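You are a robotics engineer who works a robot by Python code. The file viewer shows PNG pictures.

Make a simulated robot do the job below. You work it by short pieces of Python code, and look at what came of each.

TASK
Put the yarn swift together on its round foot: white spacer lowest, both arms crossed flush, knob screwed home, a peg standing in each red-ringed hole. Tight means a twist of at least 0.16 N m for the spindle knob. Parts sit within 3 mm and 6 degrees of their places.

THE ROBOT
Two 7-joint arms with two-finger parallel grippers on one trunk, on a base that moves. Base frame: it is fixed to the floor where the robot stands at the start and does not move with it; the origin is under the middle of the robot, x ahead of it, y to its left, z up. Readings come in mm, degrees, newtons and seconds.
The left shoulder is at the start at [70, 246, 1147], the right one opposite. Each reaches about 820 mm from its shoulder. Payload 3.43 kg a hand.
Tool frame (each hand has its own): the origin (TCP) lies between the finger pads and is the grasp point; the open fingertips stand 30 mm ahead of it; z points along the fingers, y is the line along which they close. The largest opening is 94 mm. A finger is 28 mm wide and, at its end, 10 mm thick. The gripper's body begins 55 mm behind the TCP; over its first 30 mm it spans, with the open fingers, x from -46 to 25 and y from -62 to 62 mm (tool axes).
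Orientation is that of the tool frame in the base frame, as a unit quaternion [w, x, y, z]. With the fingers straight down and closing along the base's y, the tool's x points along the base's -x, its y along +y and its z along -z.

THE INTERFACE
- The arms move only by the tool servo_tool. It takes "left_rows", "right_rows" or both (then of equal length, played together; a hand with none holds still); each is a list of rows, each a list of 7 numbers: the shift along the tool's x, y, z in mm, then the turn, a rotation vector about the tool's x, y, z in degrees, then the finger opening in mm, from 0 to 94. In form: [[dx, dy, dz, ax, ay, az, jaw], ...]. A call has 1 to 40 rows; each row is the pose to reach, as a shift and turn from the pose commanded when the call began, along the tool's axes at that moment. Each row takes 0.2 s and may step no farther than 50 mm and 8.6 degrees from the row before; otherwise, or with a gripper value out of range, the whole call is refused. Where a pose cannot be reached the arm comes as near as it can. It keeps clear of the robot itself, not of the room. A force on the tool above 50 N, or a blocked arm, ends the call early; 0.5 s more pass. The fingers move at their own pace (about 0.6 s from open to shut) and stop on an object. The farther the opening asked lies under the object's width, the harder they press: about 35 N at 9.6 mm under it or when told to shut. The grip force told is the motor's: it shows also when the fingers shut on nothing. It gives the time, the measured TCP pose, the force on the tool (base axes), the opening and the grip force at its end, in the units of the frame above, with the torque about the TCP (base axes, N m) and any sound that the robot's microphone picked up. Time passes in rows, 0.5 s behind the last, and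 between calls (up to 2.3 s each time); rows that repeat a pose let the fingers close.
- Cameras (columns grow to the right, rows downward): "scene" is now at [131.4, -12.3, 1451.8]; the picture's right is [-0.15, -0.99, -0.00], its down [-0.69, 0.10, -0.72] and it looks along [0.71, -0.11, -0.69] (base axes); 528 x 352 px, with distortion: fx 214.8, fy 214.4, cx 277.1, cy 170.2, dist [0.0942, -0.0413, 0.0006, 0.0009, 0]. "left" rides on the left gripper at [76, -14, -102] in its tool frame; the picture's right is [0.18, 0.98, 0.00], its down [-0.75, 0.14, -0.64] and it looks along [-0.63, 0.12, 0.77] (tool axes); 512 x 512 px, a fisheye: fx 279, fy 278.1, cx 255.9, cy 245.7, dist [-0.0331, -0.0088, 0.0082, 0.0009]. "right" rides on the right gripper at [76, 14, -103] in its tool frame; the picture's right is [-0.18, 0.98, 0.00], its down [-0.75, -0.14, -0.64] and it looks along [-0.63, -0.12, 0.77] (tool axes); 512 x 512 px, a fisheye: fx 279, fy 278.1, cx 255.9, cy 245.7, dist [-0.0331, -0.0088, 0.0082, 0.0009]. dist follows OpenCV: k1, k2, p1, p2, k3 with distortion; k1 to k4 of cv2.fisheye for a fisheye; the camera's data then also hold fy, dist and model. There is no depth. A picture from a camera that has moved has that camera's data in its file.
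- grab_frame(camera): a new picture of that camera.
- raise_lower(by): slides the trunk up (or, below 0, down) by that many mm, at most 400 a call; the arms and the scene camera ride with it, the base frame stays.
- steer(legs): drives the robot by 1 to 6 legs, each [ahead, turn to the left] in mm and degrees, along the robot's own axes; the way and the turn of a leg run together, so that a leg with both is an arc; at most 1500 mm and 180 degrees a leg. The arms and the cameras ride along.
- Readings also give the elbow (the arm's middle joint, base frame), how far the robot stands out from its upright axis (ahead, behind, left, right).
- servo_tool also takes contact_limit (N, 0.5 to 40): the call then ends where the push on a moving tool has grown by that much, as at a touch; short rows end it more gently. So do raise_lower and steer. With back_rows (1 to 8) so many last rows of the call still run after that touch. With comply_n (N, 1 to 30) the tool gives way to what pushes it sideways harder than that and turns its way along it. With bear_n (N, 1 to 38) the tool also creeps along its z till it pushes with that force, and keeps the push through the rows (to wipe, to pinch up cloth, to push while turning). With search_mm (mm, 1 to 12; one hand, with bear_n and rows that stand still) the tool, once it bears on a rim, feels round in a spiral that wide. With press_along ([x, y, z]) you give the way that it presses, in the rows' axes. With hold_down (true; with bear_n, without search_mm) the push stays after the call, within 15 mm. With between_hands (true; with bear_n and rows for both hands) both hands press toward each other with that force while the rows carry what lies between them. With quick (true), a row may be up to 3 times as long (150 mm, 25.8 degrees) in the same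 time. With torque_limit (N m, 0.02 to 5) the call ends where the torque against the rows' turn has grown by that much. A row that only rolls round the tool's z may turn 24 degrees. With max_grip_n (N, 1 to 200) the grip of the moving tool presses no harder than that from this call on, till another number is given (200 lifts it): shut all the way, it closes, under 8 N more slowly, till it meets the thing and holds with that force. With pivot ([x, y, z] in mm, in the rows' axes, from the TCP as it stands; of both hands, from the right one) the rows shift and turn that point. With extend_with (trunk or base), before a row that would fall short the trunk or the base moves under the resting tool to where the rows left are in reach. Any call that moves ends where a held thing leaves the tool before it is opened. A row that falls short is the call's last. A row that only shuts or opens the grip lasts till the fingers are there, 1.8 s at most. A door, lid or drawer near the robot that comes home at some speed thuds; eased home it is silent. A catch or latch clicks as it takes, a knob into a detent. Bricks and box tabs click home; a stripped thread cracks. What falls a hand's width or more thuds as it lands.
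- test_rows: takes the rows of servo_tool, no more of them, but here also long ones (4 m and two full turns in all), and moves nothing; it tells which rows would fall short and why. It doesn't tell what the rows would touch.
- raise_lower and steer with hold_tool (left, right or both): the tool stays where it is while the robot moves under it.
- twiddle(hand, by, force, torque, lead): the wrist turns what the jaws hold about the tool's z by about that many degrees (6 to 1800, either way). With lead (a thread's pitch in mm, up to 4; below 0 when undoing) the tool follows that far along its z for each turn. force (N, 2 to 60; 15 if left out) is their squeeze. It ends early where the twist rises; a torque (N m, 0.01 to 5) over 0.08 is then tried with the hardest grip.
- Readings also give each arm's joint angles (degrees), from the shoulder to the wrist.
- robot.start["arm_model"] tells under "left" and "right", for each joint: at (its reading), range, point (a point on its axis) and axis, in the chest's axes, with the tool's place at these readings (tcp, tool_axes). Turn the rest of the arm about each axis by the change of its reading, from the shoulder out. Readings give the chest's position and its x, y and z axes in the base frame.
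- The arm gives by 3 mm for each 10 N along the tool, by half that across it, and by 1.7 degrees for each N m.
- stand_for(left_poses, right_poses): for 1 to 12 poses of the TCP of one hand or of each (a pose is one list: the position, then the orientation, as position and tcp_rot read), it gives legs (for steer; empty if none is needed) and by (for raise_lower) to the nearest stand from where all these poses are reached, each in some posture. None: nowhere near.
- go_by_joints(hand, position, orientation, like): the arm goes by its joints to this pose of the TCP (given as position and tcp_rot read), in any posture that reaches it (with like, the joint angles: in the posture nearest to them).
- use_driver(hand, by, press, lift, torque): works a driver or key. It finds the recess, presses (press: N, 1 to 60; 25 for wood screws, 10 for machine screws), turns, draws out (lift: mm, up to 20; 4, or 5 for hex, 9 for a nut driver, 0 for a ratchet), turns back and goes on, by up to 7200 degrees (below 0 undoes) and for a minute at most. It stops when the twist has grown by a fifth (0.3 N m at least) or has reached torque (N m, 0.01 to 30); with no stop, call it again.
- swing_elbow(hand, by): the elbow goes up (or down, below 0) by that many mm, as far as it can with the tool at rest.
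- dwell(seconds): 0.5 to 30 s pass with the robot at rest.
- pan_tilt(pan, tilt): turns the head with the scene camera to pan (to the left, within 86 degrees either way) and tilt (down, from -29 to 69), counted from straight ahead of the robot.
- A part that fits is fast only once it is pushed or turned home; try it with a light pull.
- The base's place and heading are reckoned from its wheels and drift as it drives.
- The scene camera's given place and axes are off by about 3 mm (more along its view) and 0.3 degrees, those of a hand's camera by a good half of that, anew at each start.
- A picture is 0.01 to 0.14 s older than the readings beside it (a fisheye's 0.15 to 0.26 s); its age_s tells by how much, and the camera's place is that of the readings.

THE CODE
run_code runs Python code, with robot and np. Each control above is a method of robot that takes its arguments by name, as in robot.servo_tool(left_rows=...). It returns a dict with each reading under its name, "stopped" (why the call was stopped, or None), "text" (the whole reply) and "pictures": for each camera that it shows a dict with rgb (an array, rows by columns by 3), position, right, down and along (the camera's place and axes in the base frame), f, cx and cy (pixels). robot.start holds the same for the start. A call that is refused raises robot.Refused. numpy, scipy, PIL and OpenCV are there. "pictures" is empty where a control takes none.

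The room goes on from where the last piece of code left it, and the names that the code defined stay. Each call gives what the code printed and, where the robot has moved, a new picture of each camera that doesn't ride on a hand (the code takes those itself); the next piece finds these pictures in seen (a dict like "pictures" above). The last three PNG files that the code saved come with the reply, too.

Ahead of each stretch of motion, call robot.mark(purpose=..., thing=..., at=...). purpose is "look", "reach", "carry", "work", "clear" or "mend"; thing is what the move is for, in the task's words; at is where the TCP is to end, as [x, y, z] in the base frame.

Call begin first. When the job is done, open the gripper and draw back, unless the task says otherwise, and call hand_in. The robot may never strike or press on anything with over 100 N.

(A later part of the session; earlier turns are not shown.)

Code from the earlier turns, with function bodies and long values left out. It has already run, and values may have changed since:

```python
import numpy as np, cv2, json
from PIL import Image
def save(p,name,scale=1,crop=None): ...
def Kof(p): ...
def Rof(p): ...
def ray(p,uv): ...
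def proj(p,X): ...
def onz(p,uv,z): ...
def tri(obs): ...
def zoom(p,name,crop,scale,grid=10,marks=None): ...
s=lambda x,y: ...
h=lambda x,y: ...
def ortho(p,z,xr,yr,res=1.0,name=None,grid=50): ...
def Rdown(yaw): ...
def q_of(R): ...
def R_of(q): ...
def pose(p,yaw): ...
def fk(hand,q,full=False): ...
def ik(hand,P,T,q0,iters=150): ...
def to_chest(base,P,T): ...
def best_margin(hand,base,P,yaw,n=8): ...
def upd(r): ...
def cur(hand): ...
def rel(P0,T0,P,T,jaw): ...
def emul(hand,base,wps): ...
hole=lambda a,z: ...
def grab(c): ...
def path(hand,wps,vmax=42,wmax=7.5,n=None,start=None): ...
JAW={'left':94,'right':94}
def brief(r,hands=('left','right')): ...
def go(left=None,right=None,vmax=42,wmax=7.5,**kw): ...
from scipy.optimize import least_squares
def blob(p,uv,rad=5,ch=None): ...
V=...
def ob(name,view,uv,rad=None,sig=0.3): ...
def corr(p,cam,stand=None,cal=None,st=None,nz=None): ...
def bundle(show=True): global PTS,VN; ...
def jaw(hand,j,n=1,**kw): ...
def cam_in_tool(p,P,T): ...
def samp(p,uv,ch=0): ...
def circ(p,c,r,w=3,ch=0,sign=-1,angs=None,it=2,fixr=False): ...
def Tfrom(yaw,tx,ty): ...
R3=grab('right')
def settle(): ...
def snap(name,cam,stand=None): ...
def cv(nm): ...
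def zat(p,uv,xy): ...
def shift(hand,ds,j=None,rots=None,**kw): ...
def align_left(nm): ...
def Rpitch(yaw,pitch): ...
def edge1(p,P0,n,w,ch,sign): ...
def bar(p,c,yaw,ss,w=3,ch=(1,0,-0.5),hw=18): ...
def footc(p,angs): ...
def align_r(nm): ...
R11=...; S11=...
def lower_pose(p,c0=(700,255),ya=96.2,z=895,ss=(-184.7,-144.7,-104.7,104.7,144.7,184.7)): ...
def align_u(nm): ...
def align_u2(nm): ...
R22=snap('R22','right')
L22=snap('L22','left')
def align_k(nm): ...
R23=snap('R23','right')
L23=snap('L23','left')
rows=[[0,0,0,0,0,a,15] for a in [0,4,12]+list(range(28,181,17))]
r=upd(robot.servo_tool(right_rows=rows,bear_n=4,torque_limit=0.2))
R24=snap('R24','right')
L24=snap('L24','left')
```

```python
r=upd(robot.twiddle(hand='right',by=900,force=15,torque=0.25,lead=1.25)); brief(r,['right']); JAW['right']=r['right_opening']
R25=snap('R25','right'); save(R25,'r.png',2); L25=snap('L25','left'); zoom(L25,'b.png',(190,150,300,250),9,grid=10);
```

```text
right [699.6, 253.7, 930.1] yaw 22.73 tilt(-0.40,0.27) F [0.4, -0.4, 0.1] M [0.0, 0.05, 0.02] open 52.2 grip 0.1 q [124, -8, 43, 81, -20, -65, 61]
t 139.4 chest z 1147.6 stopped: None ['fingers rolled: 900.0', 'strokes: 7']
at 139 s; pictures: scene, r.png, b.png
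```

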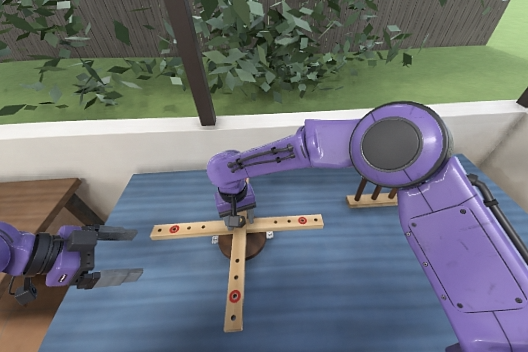

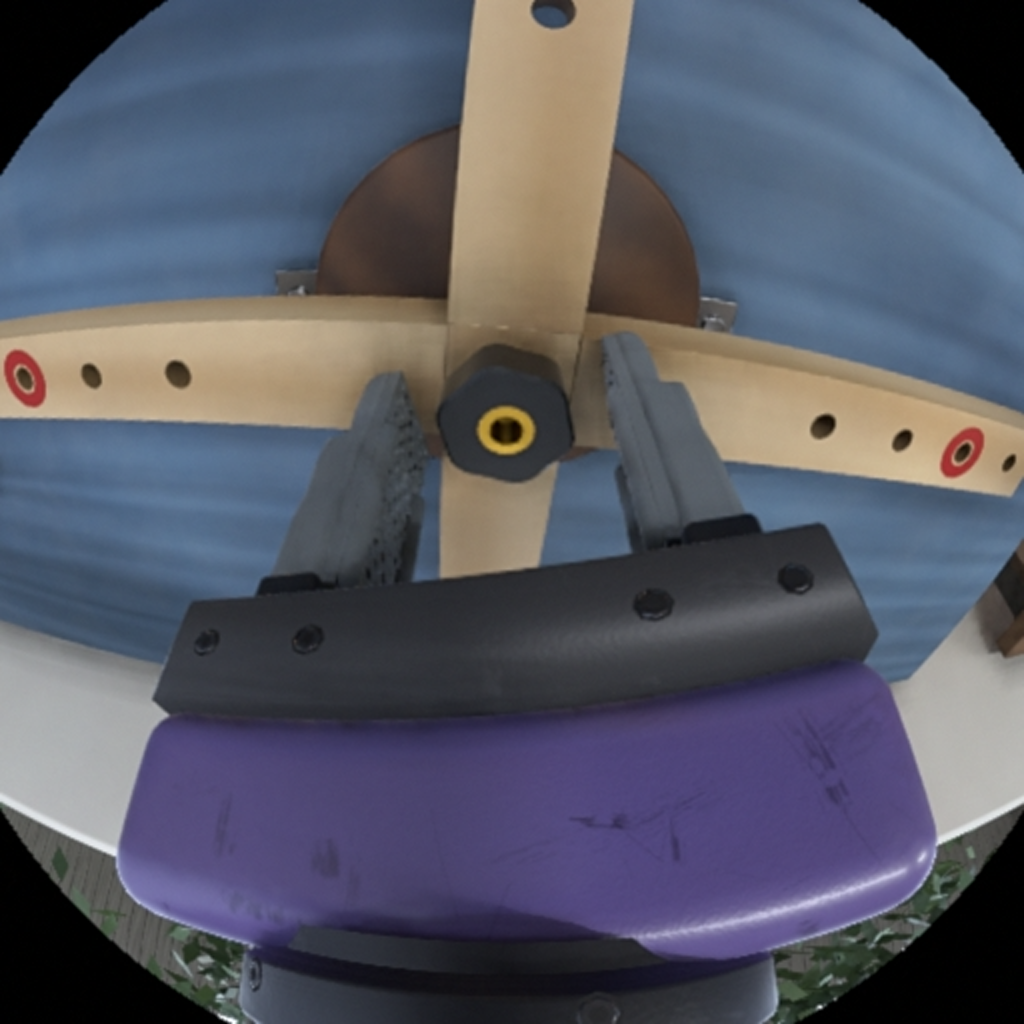

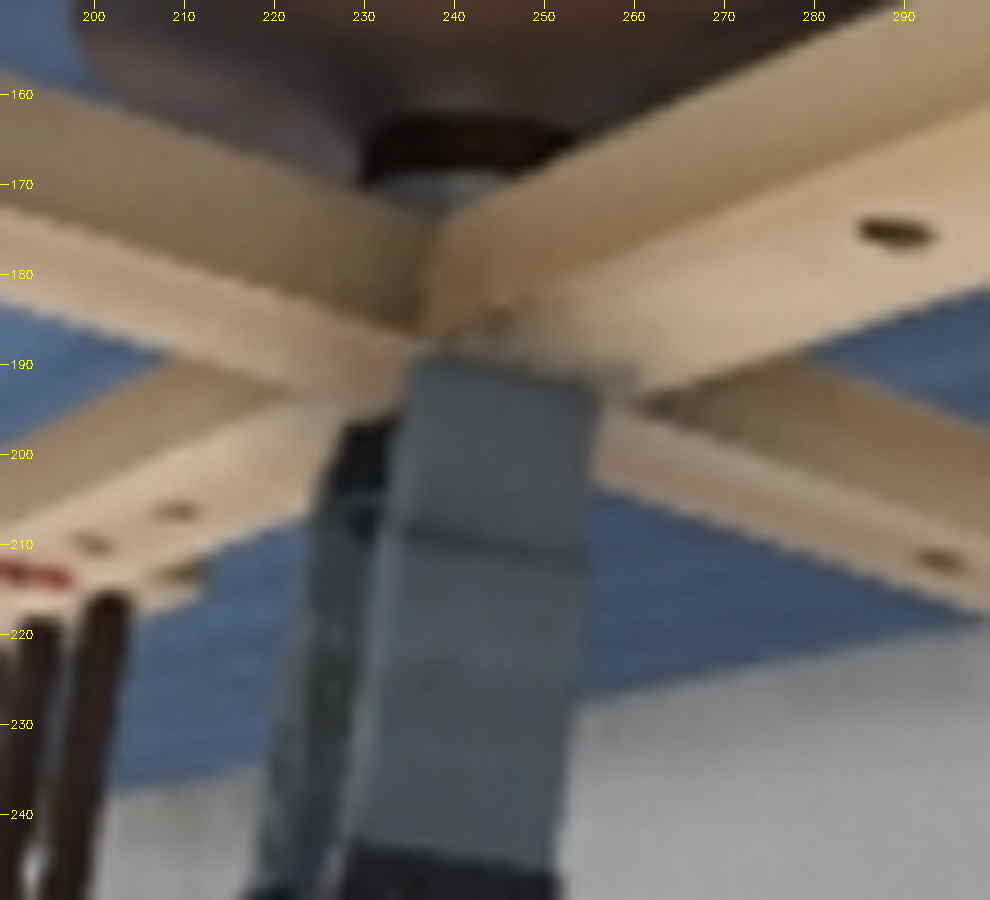

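```python
def knob_h(nm,uv):
    p=cv(nm); x,e=lower_pose(p); z=p['position'][2]-116.2
    c=circ(p,onz(p,uv,z),7.05,w=1.5,it=3); q=proj(p,c[0]); X=zat(p,q,x[:2]-[0,0.6]); print(nm,'cross',x.round(2).tolist(),'ring r',c[1],'top above arms',round(X[2]-x[2],2),'cam above arms',round(p['position'][2]-x[2],1),'off axis',(X[:2]-x[:2]).round(2))
knob_h('R24',h(510,427)); knob_h('R25',h(506,430))
p=cv('R21'); 
# knob height from its near edge: top and bottom of the near corner
top=onz(p,(250,183.5),p['position'][2]-116.2); bot=zat(p,(249.5,170.5),top[:2]); print('knob height',top[2]-bot[2])
```

```text
R24 cross [702.04, 256.39, 895.03, 96.32, 0.08] ring r 7.05 top above arms 25.62 cam above arms 142.1 off axis [-0.  -0.6]
R25 cross [702.87, 254.33, 895.53, 96.32, -0.04] ring r 7.08 top above arms 22.47 cam above arms 138.4 off axis [-0.  -0.6]
knob height 14.741577482854268
at 139 s; pictures: none, as the robot has not moved
```

```python
r=upd(robot.twiddle(hand='right',by=1260,force=15,torque=0.25,lead=1.25)); brief(r,['right']); JAW['right']=r['right_opening']
R26=snap('R26','right'); save(R26,'r.png',2); L26=snap('L26','left'); zoom(L26,'b.png',(190,150,300,250),9,grid=10)
try: knob_h('R26',h(506,430))
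except Exception as e: print(e)
```

```text
right [701.8, 256.0, 926.4] yaw -146.75 tilt(-0.25,0.04) F [-0.4, -0.3, -0.2] M [0.02, 0.02, -0.01] open 53.0 grip 0.1 q [89, 9, 86, 80, -57, -103, -99]
t 171.9 chest z 1147.2 stopped: the twist at the wrist rose to the torque asked for ['fingers rolled: 409.0', 'strokes: 5', 'stopped: the twist at the wrist rose to the torque asked for']
R26 cross [700.4, 256.76, 895.88, 96.97, -0.02] ring r 7.23 top above arms 20.96 cam above arms 135.1 off axis [ 0.  -0.6]
at 172 s; pictures: scene, r.png, b.png
```

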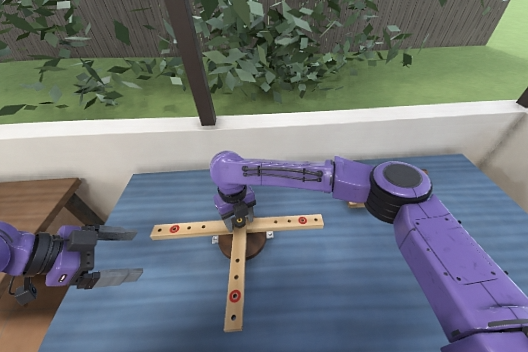

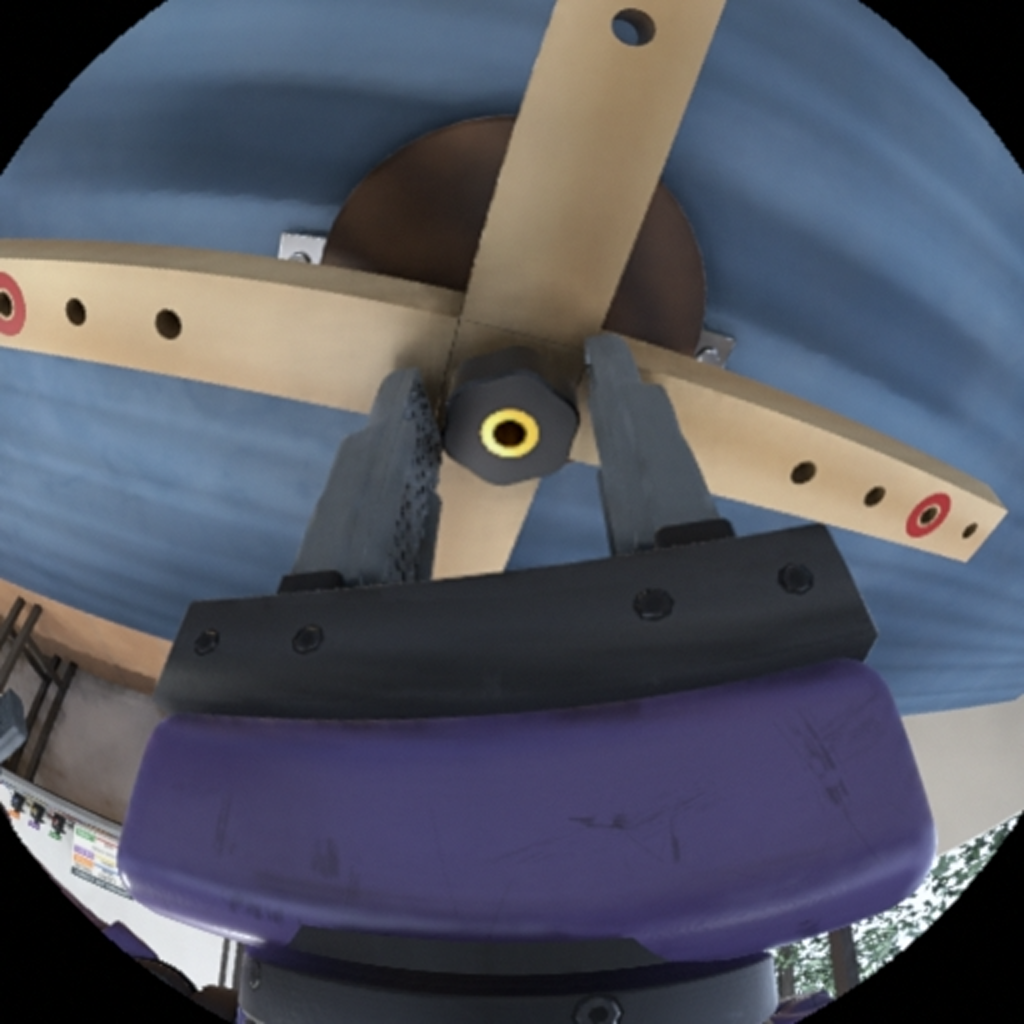

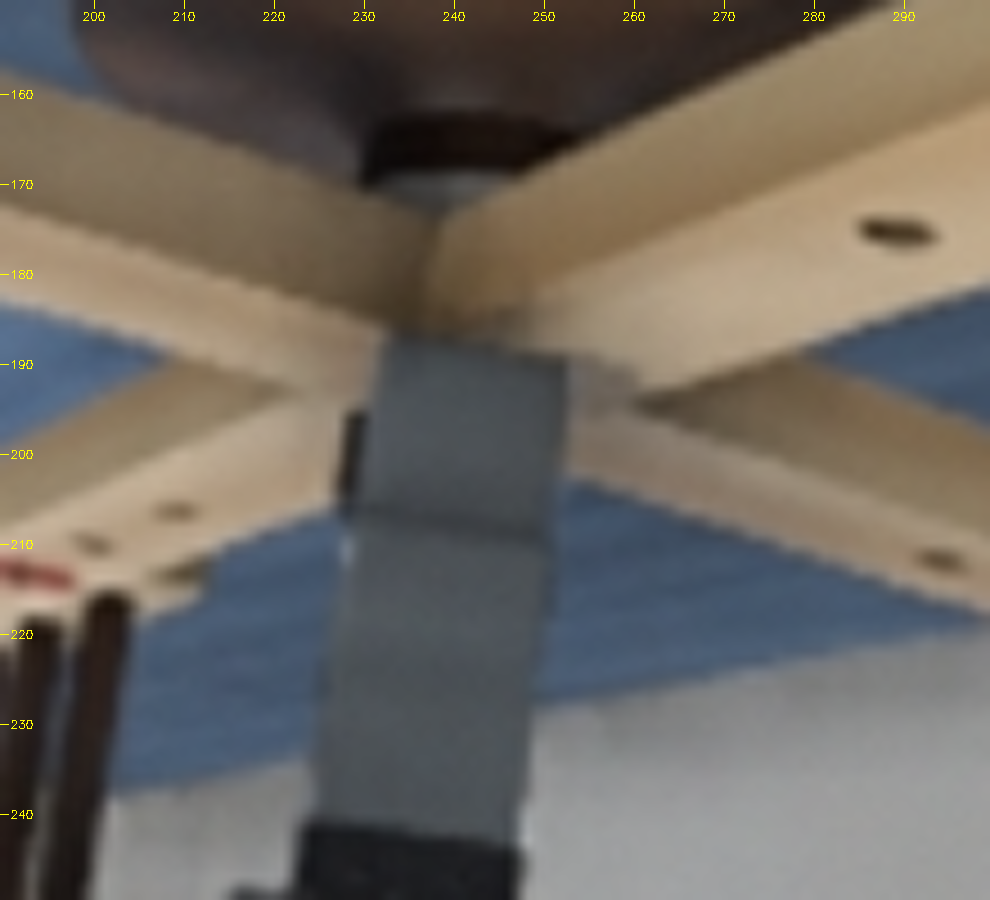

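```python
p=cv('R26'); ortho(p,916,(670,730),(226,286),0.08,'a.png',grid=10)
def hexang(p,c,angs,ch=0,sign=1):
    rs=np.array([16.8+edge1(p,np.array(c)+16.8*np.array([np.cos(a),np.sin(a),0]),np.array([np.cos(a),np.sin(a),0]),2.5,ch,sign) for a in np.radians(angs)])
    a=np.radians(angs); A=np.c_[np.ones(len(a)),np.cos(6*a),np.sin(6*a),np.cos(a),np.sin(a)]; k=np.linalg.lstsq(A,rs,rcond=None)[0]
    return (np.degrees(np.arctan2(k[2],k[1]))/6)%60,k.round(2).tolist()
print(hexang(p,(700.4,256.2,916),np.arange(150,300,2.)), 'tool yaw mod 60',(-146.75)%60)
print(hexang(cv('R25'),(702.9,253.7,917.2),np.arange(-50,100,2.)), 22.73)
```

```text
(np.float64(11.117319384237915), [17.08, 0.31, 0.72, 0.17, -0.03]) tool yaw mod 60 33.25
(np.float64(26.409517386349307), [17.08, -0.8, 0.31, -0.36, -0.2]) 22.73
at 172 s; pictures: a.png
```

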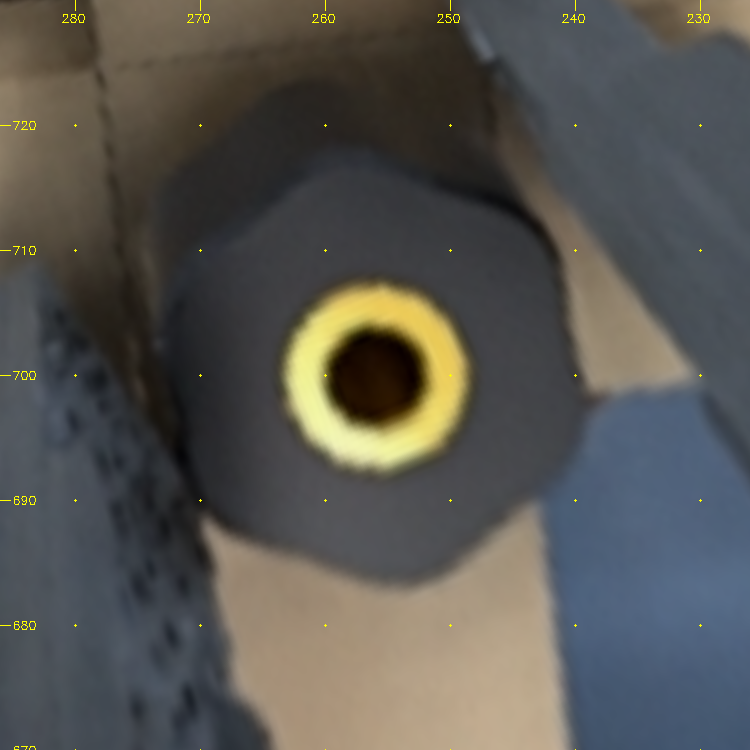

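```python
Image.fromarray(np.hstack([zoom(R3,None,(40,190,160,350),5),zoom(R11,None,(0,240,120,400),5)])).save('a.png')
zoom(S11,'b.png',(340,160,440,215),12)
def pegfit(p,c,zs,r=7,w=3,ch=(0,0,1)):
    """edge angles of a vertical rod: returns lateral centre offset and radius per height"""
    o=p['position']; v=np.r_[np.array(c[:2])-o[:2],0]; D=np.linalg.norm(v); v/=D; n=np.array([-v[1],v[0],0]); out=[]
    for z in zs:
        X=np.r_[c[:2],z]; a=r+edge1(p,X+r*n,n,w,ch,1); b_=r+edge1(p,X-r*n,-n,w,ch,1); out.append(((a-b_)/2,(a+b_)/2))
    return np.array(out),n,D
for nm,c,zs in (('R20',(853,-132),np.arange(850,935,12)),('R21',(853,-132),np.arange(850,885,8)),('R1',(853,-132),np.arange(860,935,12)),('R11',(853,-132),np.arange(860,935,12)),('R3',(877,-311),np.arange(860,945,12)),('R5',(877,-311),np.arange(860,945,12))):
    o,n,D=pegfit(cv(nm),c,zs,w=5); print(nm,n.round(2).tolist(),round(D),o.round(1).tolist())
```

```text
R20 [-0.03, 1.0, 0.0] 80 [[2.6, 7.7], [2.6, 7.5], [3.0, 7.9], [3.0, 7.7], [3.0, 7.9], [3.0, 7.8], [3.0, 7.8], [2.4, 8.5]]
R21 [-0.01, 1.0, 0.0] 73 [[3.0, 8.0], [3.0, 7.7], [2.2, 8.6], [-0.5, 3.3], [-0.6, 9.6]]
R1 [0.35, 0.94, 0.0] 326 [[2.4, 8.0], [2.4, 8.0], [2.6, 7.9], [2.6, 7.9], [2.6, 7.9], [2.7, 7.8], [2.7, 7.8]]
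R11 [-0.67, 0.74, 0.0] 454 [[3.6, 7.4], [3.6, 7.5], [3.7, 7.5], [3.6, 7.4], [3.8, 7.6], [3.9, 7.6], [3.8, 7.5]]
R3 [-0.66, 0.75, 0.0] 216 [[3.6, 7.4], [3.9, 7.4], [3.9, 7.3], [3.7, 7.1], [4.0, 7.4], [4.0, 7.4], [4.0, 7.4], [4.1, 7.3]]
R5 [-0.68, 0.74, 0.0] 207 [[2.8, 5.8], [4.2, 7.1], [1.1, 4.0], [3.7, 6.6], [4.0, 6.8], [4.3, 7.1], [4.0, 6.8], [3.9, 6.6]]
at 172 s; pictures: a.png, b.png
```

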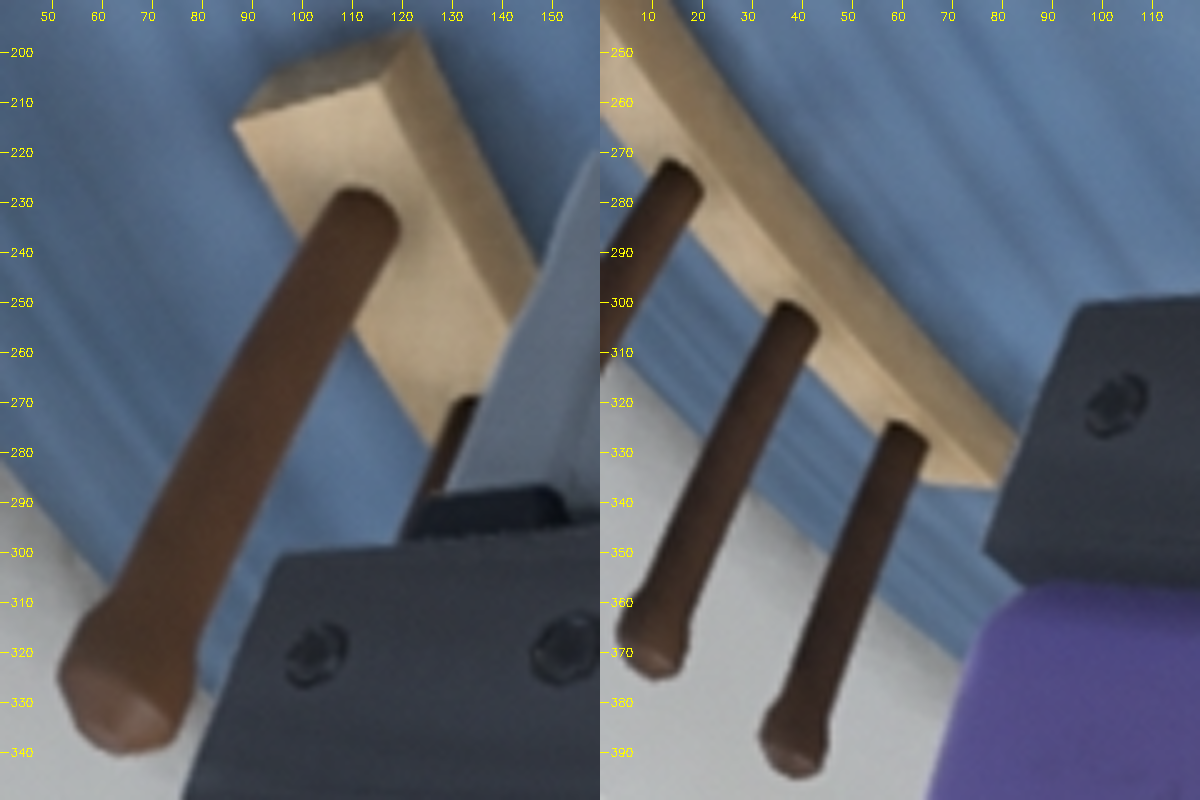

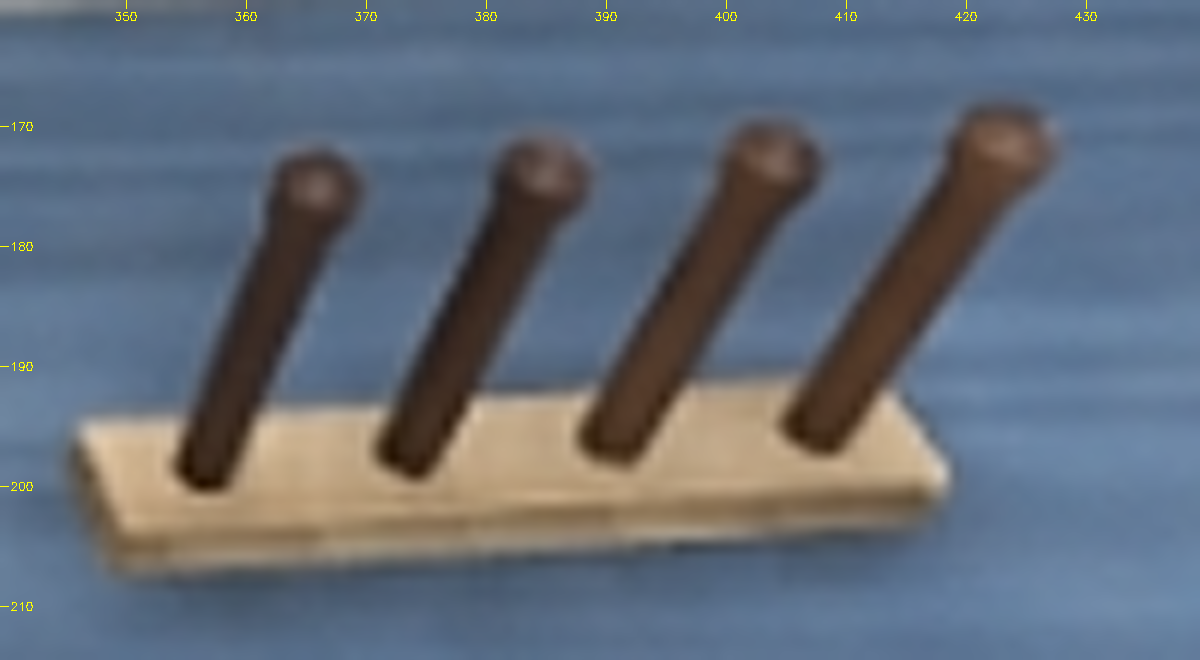

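```python
PEG=[np.array([851.3,-129.])+i*np.array([7.75,-59.5]) for i in range(4)]
CX=np.array([701,255.5])
HOLE={k:CX+184.7*np.array([np.cos(np.radians(a)),np.sin(np.radians(a))]) for k,a in dict(D=96.6,C=6.6,B=186.6,A=276.6).items()}
def pp(xy,z,yaw,j,pitch=30):
    T=Rpitch(yaw,pitch); return (np.r_[xy,z]-10*T[:,2],T,j)
def tst(hand,W):
    P0,T0=cur(hand); return robot.test_rows(**{hand+'_rows':[rel(P0,T0,P,T if not np.isscalar(T) else Rdown(T),j) for P,T,j in W]})['text']
pre=[((702,256,965),213,40),((740,120,1000),110,40),pp(PEG[0]-[45,6],960,7.5,40)]
for k,yaw,i in (('D',96.6,0),('C',6.6,1),('B',6.6,2),('B',40,2),('B',186.6,2),('A',96.6,3)):
    W=pre+[pp(PEG[i],910,7.5,40),pp(PEG[i],1000,7.5,40),pp((760,50),1030,(7.5+yaw)/2,40),pp(HOLE[k],1020,yaw,40),pp(HOLE[k],965,yaw,40)]
    print(k,yaw,tst('right',W))
```

```text
D 96.6 right hand would fall short: row 3, 4, 5, 6 (row 3: joint 3, 7 at its end (1 is at the shoulder); short by 80.0 mm and 77.0 degrees; another posture of the arm reaches the last pose; with extend_with the robot looks for a place from which the rows are in reach)
C 6.6 right hand would fall short: row 3, 4, 5, 6, 7, 8 (row 3: joint 3, 7 at its end (1 is at the shoulder); short by 80.0 mm and 77.0 degrees; another posture of the arm reaches the last pose; with extend_with the robot looks for a place from which the rows are in reach)
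B 6.6 right hand would fall short: row 3, 4, 5, 6, 7 (row 3: joint 3, 7 at its end (1 is at the shoulder); short by 80.0 mm and 77.0 degrees; another posture of the arm reaches the last pose; with extend_with the robot looks for a place from which the rows are in reach)
B 40 right hand would fall short: row 3, 4, 5, 6, 7 (row 3: joint 3, 7 at its end (1 is at the shoulder); short by 80.0 mm and 77.0 degrees; another posture of the arm reaches the last pose; with extend_with the robot looks for a place from which the rows are in reach)
B 186.6 right hand would fall short: row 3, 4, 5, 6 (row 3: joint 3, 7 at its end (1 is at the shoulder); short by 80.0 mm and 77.0 degrees; another posture of the arm reaches the last pose; with extend_with the robot looks for a place from which the rows are in reach)
A 96.6 right hand would fall short: row 3, 4, 5, 6 (row 3: joint 3, 7 at its end (1 is at the shoulder); short by 80.0 mm and 77.0 degrees; another posture of the arm reaches the last pose; with extend_with the robot looks for a place from which the rows are in reach)
at 172 s; pictures: scene
```

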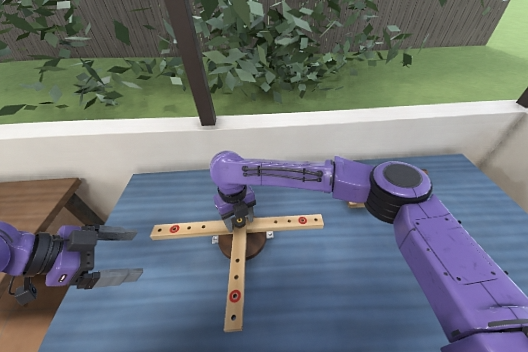

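```python
def unwrap(rows):
    prev=np.zeros(3)
    for r_ in rows:
        v=np.array(r_[3:6]); a=np.linalg.norm(v)
        if a>1e-6:
            alt=v*(a-360)/a
            if np.linalg.norm(alt-prev)<np.linalg.norm(v-prev): v=alt
        r_[3:6]=[float(x) for x in v]; prev=v
    return rows
_path=path
def path(*a,**k): return unwrap(_path(*a,**k))
def tst(hand,W):
    P0,T0=cur(hand); return robot.test_rows(**{hand+'_rows':unwrap([rel(P0,T0,P,T if not np.isscalar(T) else Rdown(T),j) for P,T,j in W])})['text']
for k,yaw,i in (('D',96.6,0),('C',6.6,1),('B',6.6,2),('B',40,2),('B',186.6,2),('A',96.6,3)):
    W=pre+[pp(PEG[i],910,7.5,40),pp(PEG[i],1000,7.5,40),pp((760,50),1030,(7.5+yaw)/2,40),pp(HOLE[k],1020,yaw,40),pp(HOLE[k],965,yaw,40)]
    print(k,yaw,tst('right',W))
```

```text
D 96.6 every row is in reach
C 6.6 every row is in reach
B 6.6 every row is in reach
B 40 every row is in reach
B 186.6 every row is in reach
A 96.6 every row is in reach
at 172 s; pictures: scene
```

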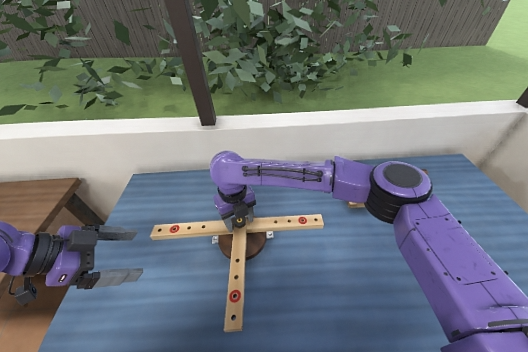

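```python
UR=np.array([np.cos(np.radians(7.5)),np.sin(np.radians(7.5))])
robot.mark(purpose='clear',thing='spindle knob',at=[702,256,962])
r=shift('right',[(0,0,12),(0,0,36)],j=53)
robot.mark(purpose='reach',thing='first peg',at=[float(v) for v in pp(PEG[0],910,7.5,0)[0]])
go(right=[((712,215,990),170,38),((750,50,1005),Rpitch(80,10),38),pp(PEG[0]-45*UR,945,7.5,38)],left=[((492,545,1010),Rpitch(-48,42),94)],wmax=8.2)
brief(settle(),['right'])
R27=snap('R27','right'); save(R27,'r.png',2); L27=snap('L27','left'); save(L27,'l.png',2)
q=proj(cv('L27'),(701,255,900)).astype(int); zoom(L27,'a.png',(q[0]-40,q[1]-40,q[0]+40,q[1]+25),12);
```

```text
right [700.9, 254.4, 964.5] yaw -146.65 tilt(-0.25,0.04) F [0.4, 1.0, 0.7] M [0.03, 0.01, 0.0] open 53.0 grip 0.0 q [92, 9, 88, 80, -53, -108, -97]
t 172.9 chest z 1147.1 stopped: None ["right joints allow a turn about the tool's z of: [300.0, -100.0]"]
left [491.6, 544.0, 1010.6] yaw -47.96 tilt(25.55,-28.59) F [0.0, -0.1, 0.0] M [0.0, -0.01, 0.0] open 93.8 grip 0.0 q [139, 131, 59, 132, -41, -107, -11]
right [799.9, -135.9, 951.9] yaw 7.53 tilt(28.26,3.98) F [0.2, 0.5, -0.4] M [0.01, 0.01, 0.02] open 38.0 grip 0.1 q [119, 80, 54, 118, -92, -69, 67]
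t 178.8 chest z 1148.3 stopped: None ["left joints allow a turn about the tool's z of: [180.0, -270.0]", "right joints allow a turn about the tool's z of: [100.0, -230.0]"]
right [799.8, -135.9, 951.8] yaw 7.53 tilt(28.26,3.98) F [-0.6, 0.4, 1.1] M [0.01, -0.01, -0.01] open 38.0 grip 0.0 q [119, 80, 54, 118, -92, -69, 66]
t 179.3 chest z 1148.3 stopped: None []
at 179 s; pictures: scene, r.png, l.png, a.png
```

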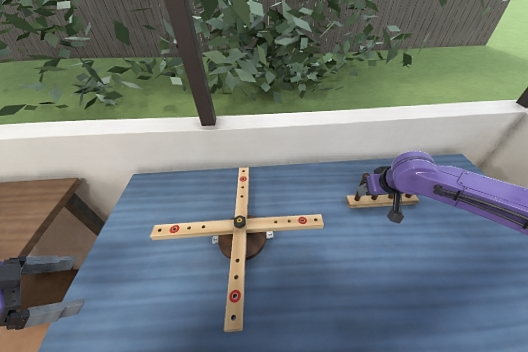

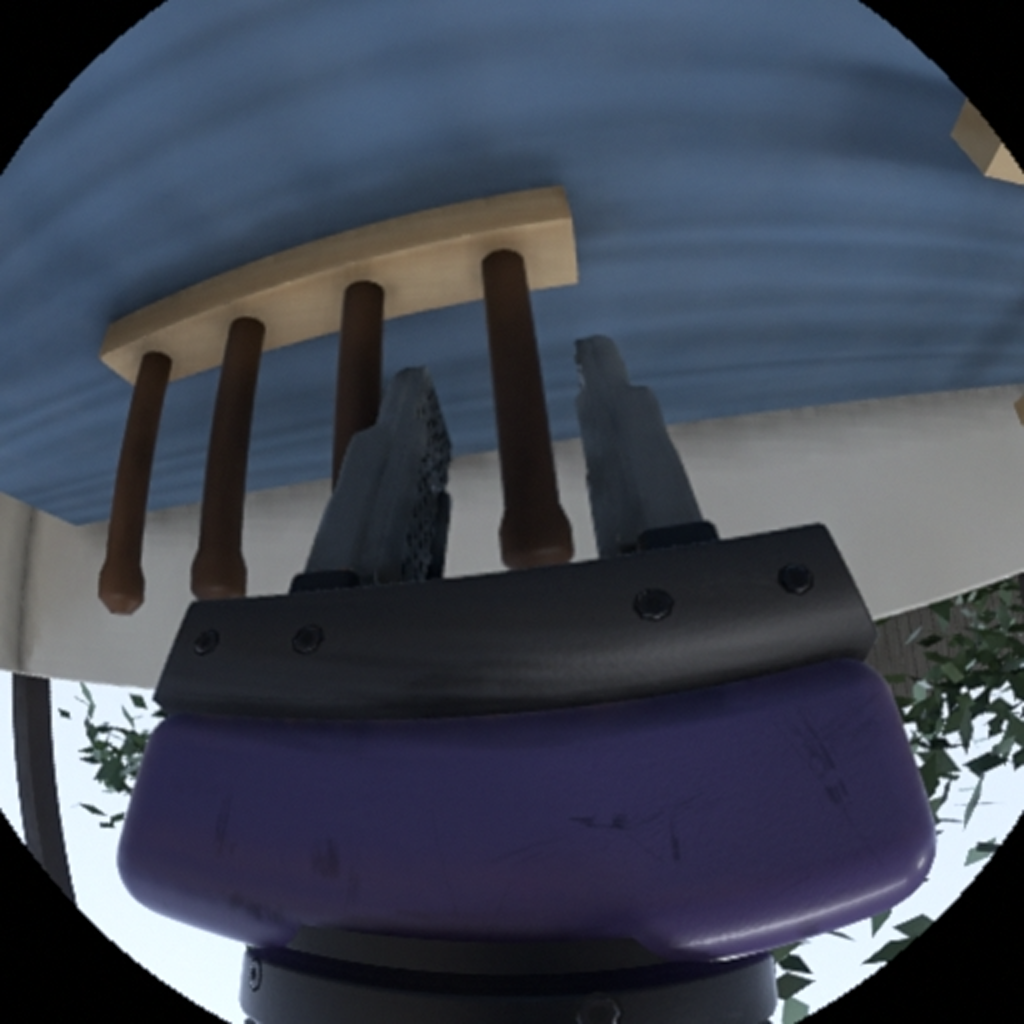

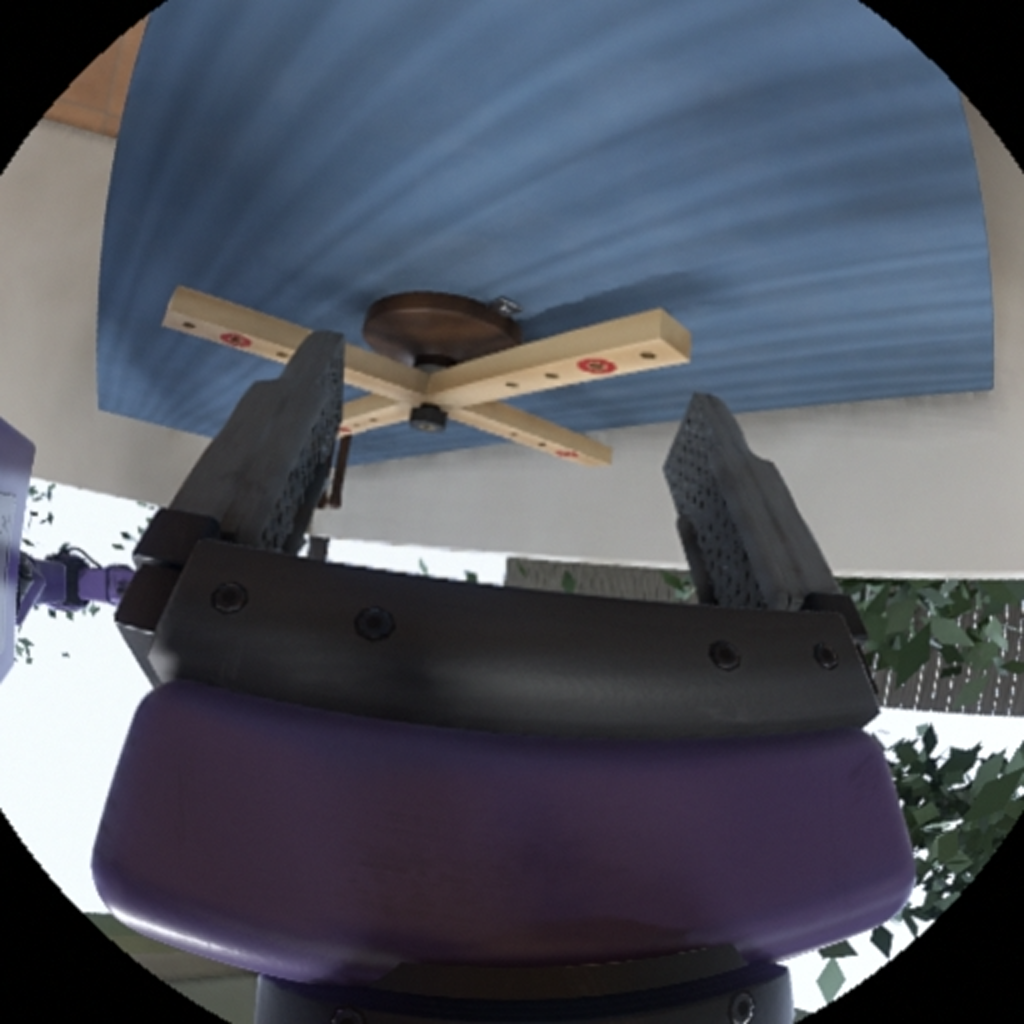

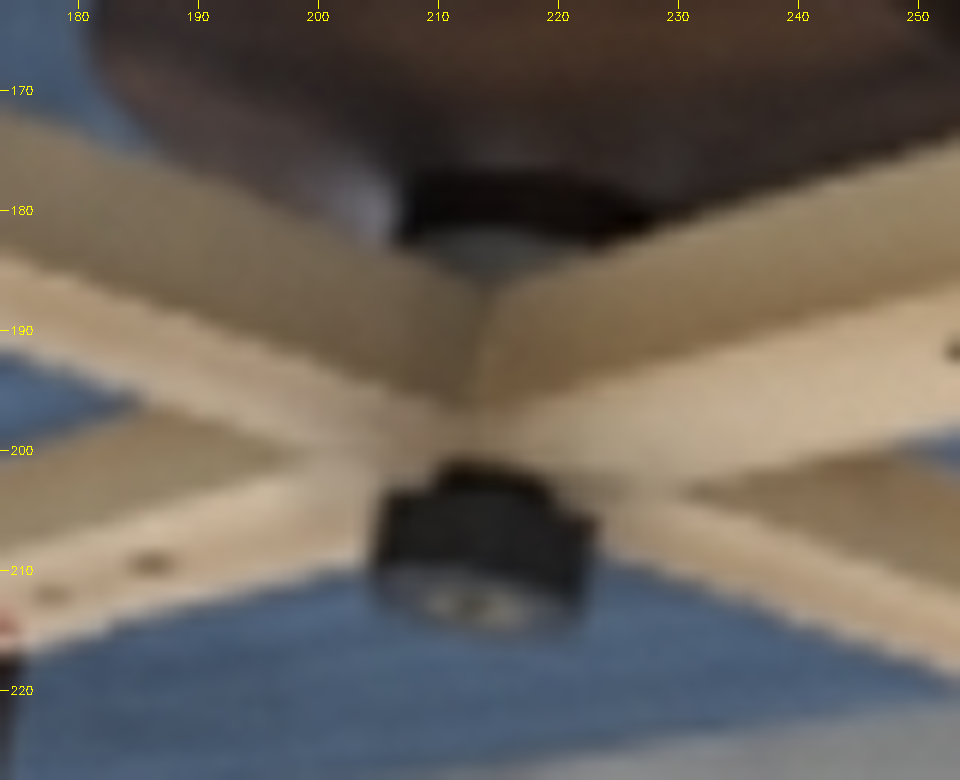

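```python
def pegtri(i,views):
    A=[];b_=[]
    for nm,zs in views:
        o,n,D=pegfit(cv(nm),PEG[i],zs,r=7.7,w=4); A.append(n[:2]); b_.append(np.median(o[:,0])); print(i,nm,round(D),np.median(o,axis=0).round(2).tolist(),'lean deg',round(np.degrees(np.polyfit(zs,o[:,0],1)[0]),2))
    d=np.linalg.lstsq(np.array(A),np.array(b_),rcond=None)[0]; print('  ->',PEG[i]+d,np.array(A)@d-b_); return PEG[i]+d
zs=np.arange(862,935,8.)
PEG=[pegtri(0,[('R27',zs),('R20',zs[:-1]),('R11',zs),('R1',zs)]),pegtri(1,[('R27',np.arange(858,895,5.)),('R11',zs)]),pegtri(2,[('R27',zs),('R11',np.arange(850,872,4.))]),pegtri(3,[('R27',zs),('R3',zs)])]
p=cv('R27'); print('rack top z',zat(p,h(502,250),PEG[0]-7.7*UR),'ball',zat(p,h(536,541),PEG[0]))
```

```text
0 R27 167 [0.99, 8.59] lean deg 0.09
0 R20 78 [0.97, 8.74] lean deg 0.15
0 R11 455 [1.39, 8.32] lean deg 0.15
0 R1 324 [0.69, 8.26] lean deg 0.28
  -> [ 850.4 -128. ] [ 0.   0.1 -0.  -0.1]
1 R27 182 [1.04, 8.56] lean deg 0.44
1 R11 423 [1.63, 8.39] lean deg 0.09
  -> [ 858.2 -187.1] [-0.  0.]
2 R27 214 [1.06, 8.59] lean deg 0.13
2 R11 398 [1.7, 8.28] lean deg -0.23
  -> [ 866.2 -246.4] [-0. -0.]
3 R27 257 [1.02, 8.55] lean deg 0.16
3 R3 216 [1.05, 8.54] lean deg 0.2
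  -> [ 874.5 -306.1] [0. 0.]
rack top z [ 842.7 -127.9  843.1] ball [ 850.4 -127.9  958.9]
at 179 s; pictures: none, as the robot has not moved
```

```python
go(right=[pp(PEG[0],910,7.5,38)],vmax=22)
r=jaw('right',0)
R28=snap('R28','right'); save(R28,'a.png',2)
if 13<r['right_opening']<20:
    robot.mark(purpose='carry',thing='first peg',at=[float(v) for v in pp(HOLE['D'],963,96.6,0)[0]])
    r=shift('right',[(0,0,4),(0,0,12),(0,0,24),(0,0,45),(0,0,65)])
    R29=snap('R29','right'); save(R29,'b.png',2)
```

```text
right [847.0, -127.8, 919.2] yaw 7.36 tilt(28.61,3.25) F [-1.2, -0.4, 0.3] M [0.0, -0.02, -0.02] open 38.0 grip 0.0 q [114, 69, 52, 107, -95, -59, 66]
t 180.6 chest z 1148.3 stopped: None ["right joints allow a turn about the tool's z of: [100.0, -230.0]"]
right [847.0, -127.7, 919.2] yaw 7.24 tilt(28.73,3.23) F [-0.4, 0.3, 1.0] M [0.06, -0.02, 0.01] open 20.9 grip 34.7 q [114, 69, 52, 107, -95, -59, 66]
t 181.2 chest z 1148.3 stopped: None ["right joints allow a turn about the tool's z of: [100.0, -230.0]"]
at 181 s; pictures: scene, a.png
```

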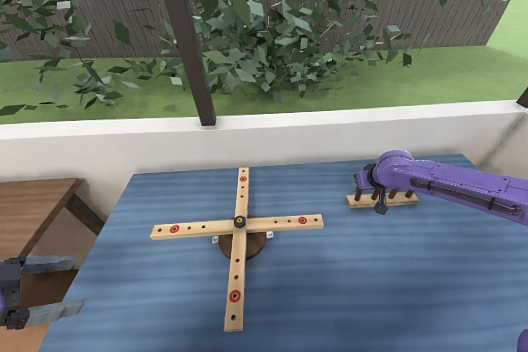

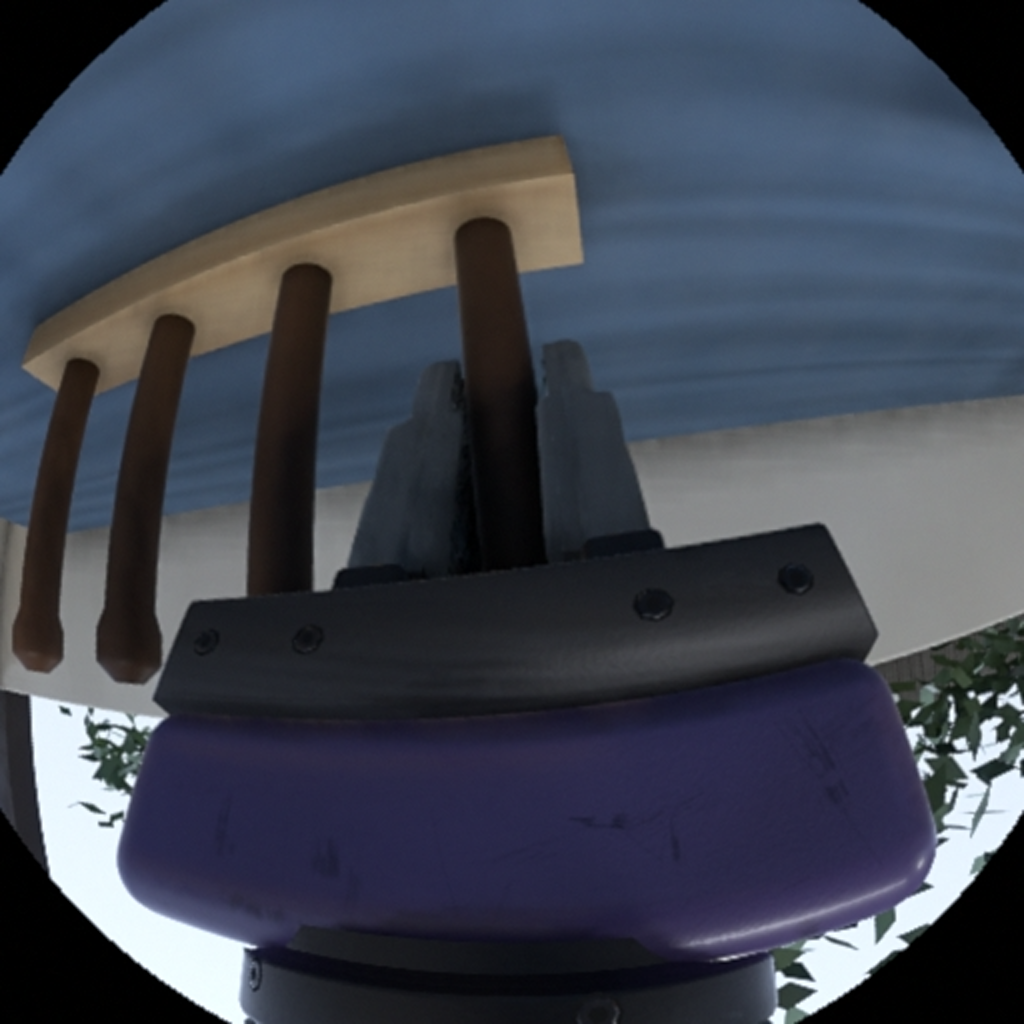

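```python
robot.mark(purpose='mend',thing='first peg',at=[842,-128.4,915])
d=np.r_[-5*UR,-4]
r=shift('right',[(0,0,0),d,d],j=[28,28,28])
r=jaw('right',0)
R28=snap('R28','right'); zoom(R28,'a.png',(160,60,340,300),4,grid=20);
```

```text
right [841.9, -128.5, 915.6] yaw 7.24 tilt(28.73,3.23) F [0.3, 0.1, -0.7] M [0.0, 0.0, -0.03] open 27.3 grip 0.1 q [114, 70, 52, 108, -96, -59, 66]
t 182.3 chest z 1148.3 stopped: None ["right joints allow a turn about the tool's z of: [100.0, -230.0]"]
right [841.8, -128.3, 915.4] yaw 7.24 tilt(28.73,3.23) F [0.5, -0.8, -0.4] M [-0.01, 0.0, -0.02] open 20.6 grip 34.8 q [114, 70, 52, 108, -96, -59, 66]
t 182.9 chest z 1148.3 stopped: None ["right joints allow a turn about the tool's z of: [100.0, -230.0]"]
at 183 s; pictures: scene, a.png
```

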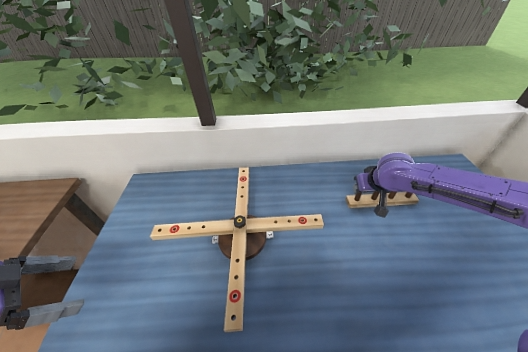

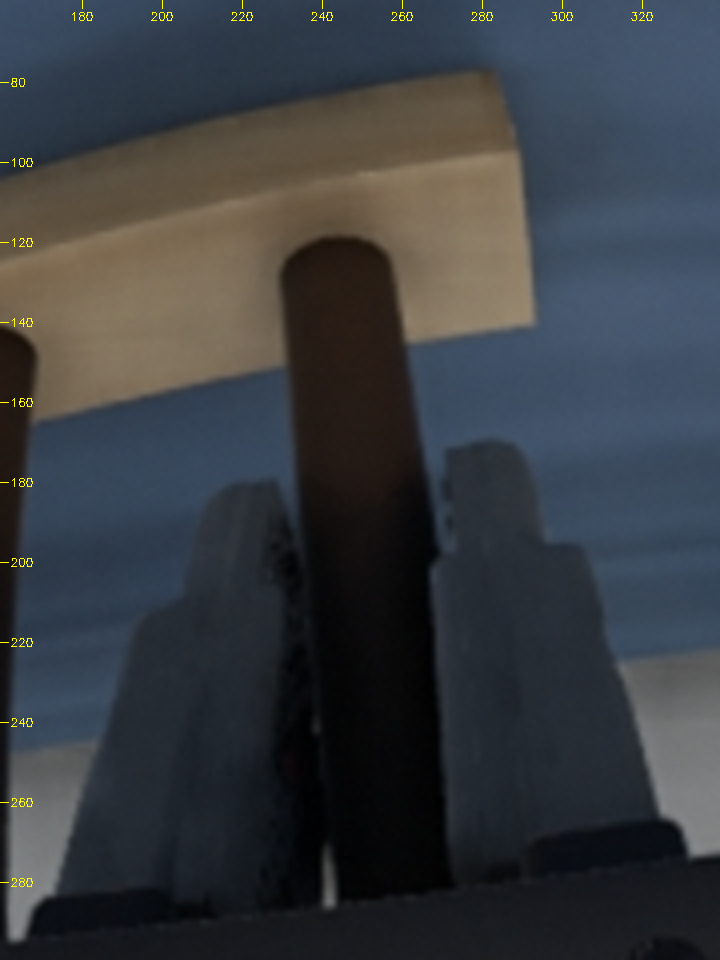

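```python
robot.mark(purpose='carry',thing='first peg',at=[float(v) for v in pp(HOLE['D'],959,96.6,0)[0]])
r=shift('right',[(0,0,4),(0,0,12),(0,0,24),(0,0,45),(0,0,65),(0,0,65)])
R29=snap('R29','right'); zoom(R29,'a.png',(160,20,340,260),4,grid=20);
```

```text
right [841.9, -130.5, 980.9] yaw 7.36 tilt(28.61,3.25) F [-0.1, -0.2, -0.3] M [0.02, 0.02, 0.02] open 20.8 grip 35.2 q [122, 72, 53, 110, -86, -68, 64]
t 184.5 chest z 1148.3 stopped: None ["right joints allow a turn about the tool's z of: [110.0, -230.0]"]
at 184 s; pictures: scene, a.png
```

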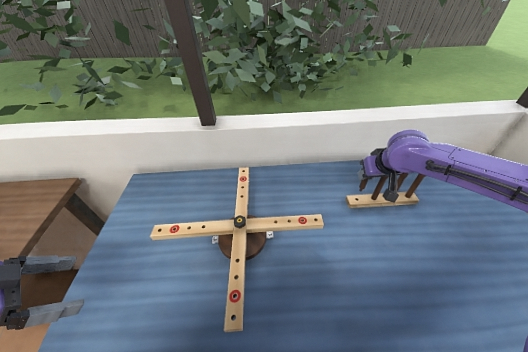

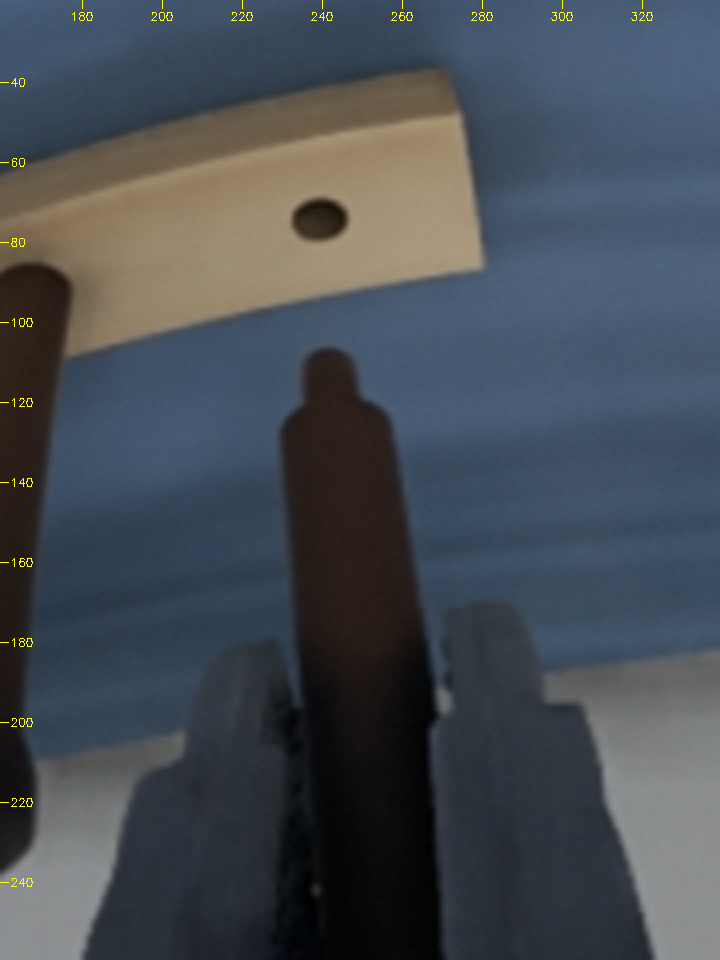

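```python
def bearing(p,c,zs,r=8.6):
    c=np.array(c[:2],float)
    for _ in range(2):
        o,n,D=pegfit(p,c,zs,r=r,w=2.5,ch=(0,0.5,0.5)); m=np.median(o,axis=0); c=c+m[0]*n[:2]
    v=c-p['position'][:2]; return np.arctan2(v[1],v[0]),m[1]/D,np.degrees(np.polyfit(zs,o[:,0],1)[0])
for nm in ('R27','R28'):
    p=cv(nm); bs=[bearing(p,PEG[i],np.arange(846,858,1.5)) for i in range(4)]
    f=lambda x:[np.arctan2(*((x[:2]+60*i*np.array([np.sin(x[2]),-np.cos(x[2])])-p['position'][:2])[::-1]))-bs[i][0] for i in range(4)]+[(x[2]-np.radians(7.7))*0.1]
    sol=least_squares(f,[850,-128,0.134]); D=np.linalg.norm(sol.x[:2]-p['position'][:2]); print(nm,sol.x[:2],np.degrees(sol.x[2]),'D',D.round(2),'r',(bs[0][1]*D).round(2),np.degrees(sol.fun).round(3).tolist(),cam_in_tool(V[nm][0],*V[nm][0]['tcp'])[0],p['position'])
p=cv('R29'); print(zat(p,(239.2,74),(850.4,-128)))
for z in (841,843,845): print(circ(p,onz(p,(239.2,74),z),5.4,w=2,sign=1,it=3)[:3])
Image.fromarray(np.hstack([zoom(R28,None,(220,98,270,148),14),zoom(R29,None,(220,98,270,148),14)])).save('a.png')
```

```text
R27 [ 851.1 -128.1] 7.604808095767755 D 166.44 r 8.65 [0.001, -0.001, -0.005, 0.005, -0.01] [  74.6   15.7 -100.9] [ 684.8 -134.8 1003.6]
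R28 [ 851.2 -128.8] 7.50903436327537 D 125.66 r 8.73 [0.002, -0.002, -0.006, 0.008, -0.019] [  75.3   13.8 -101.7] [ 725.6 -127.5  966.5]
[ 850.4 -129.9  844.6]
(array([ 853.5, -129.8,  841. ]), 5.42, 0.04)
(array([ 852.1, -129.7,  843. ]), 5.37, 0.04)
(array([ 850.8, -129.7,  845. ]), 5.31, 0.04)
at 184 s; pictures: a.png
```

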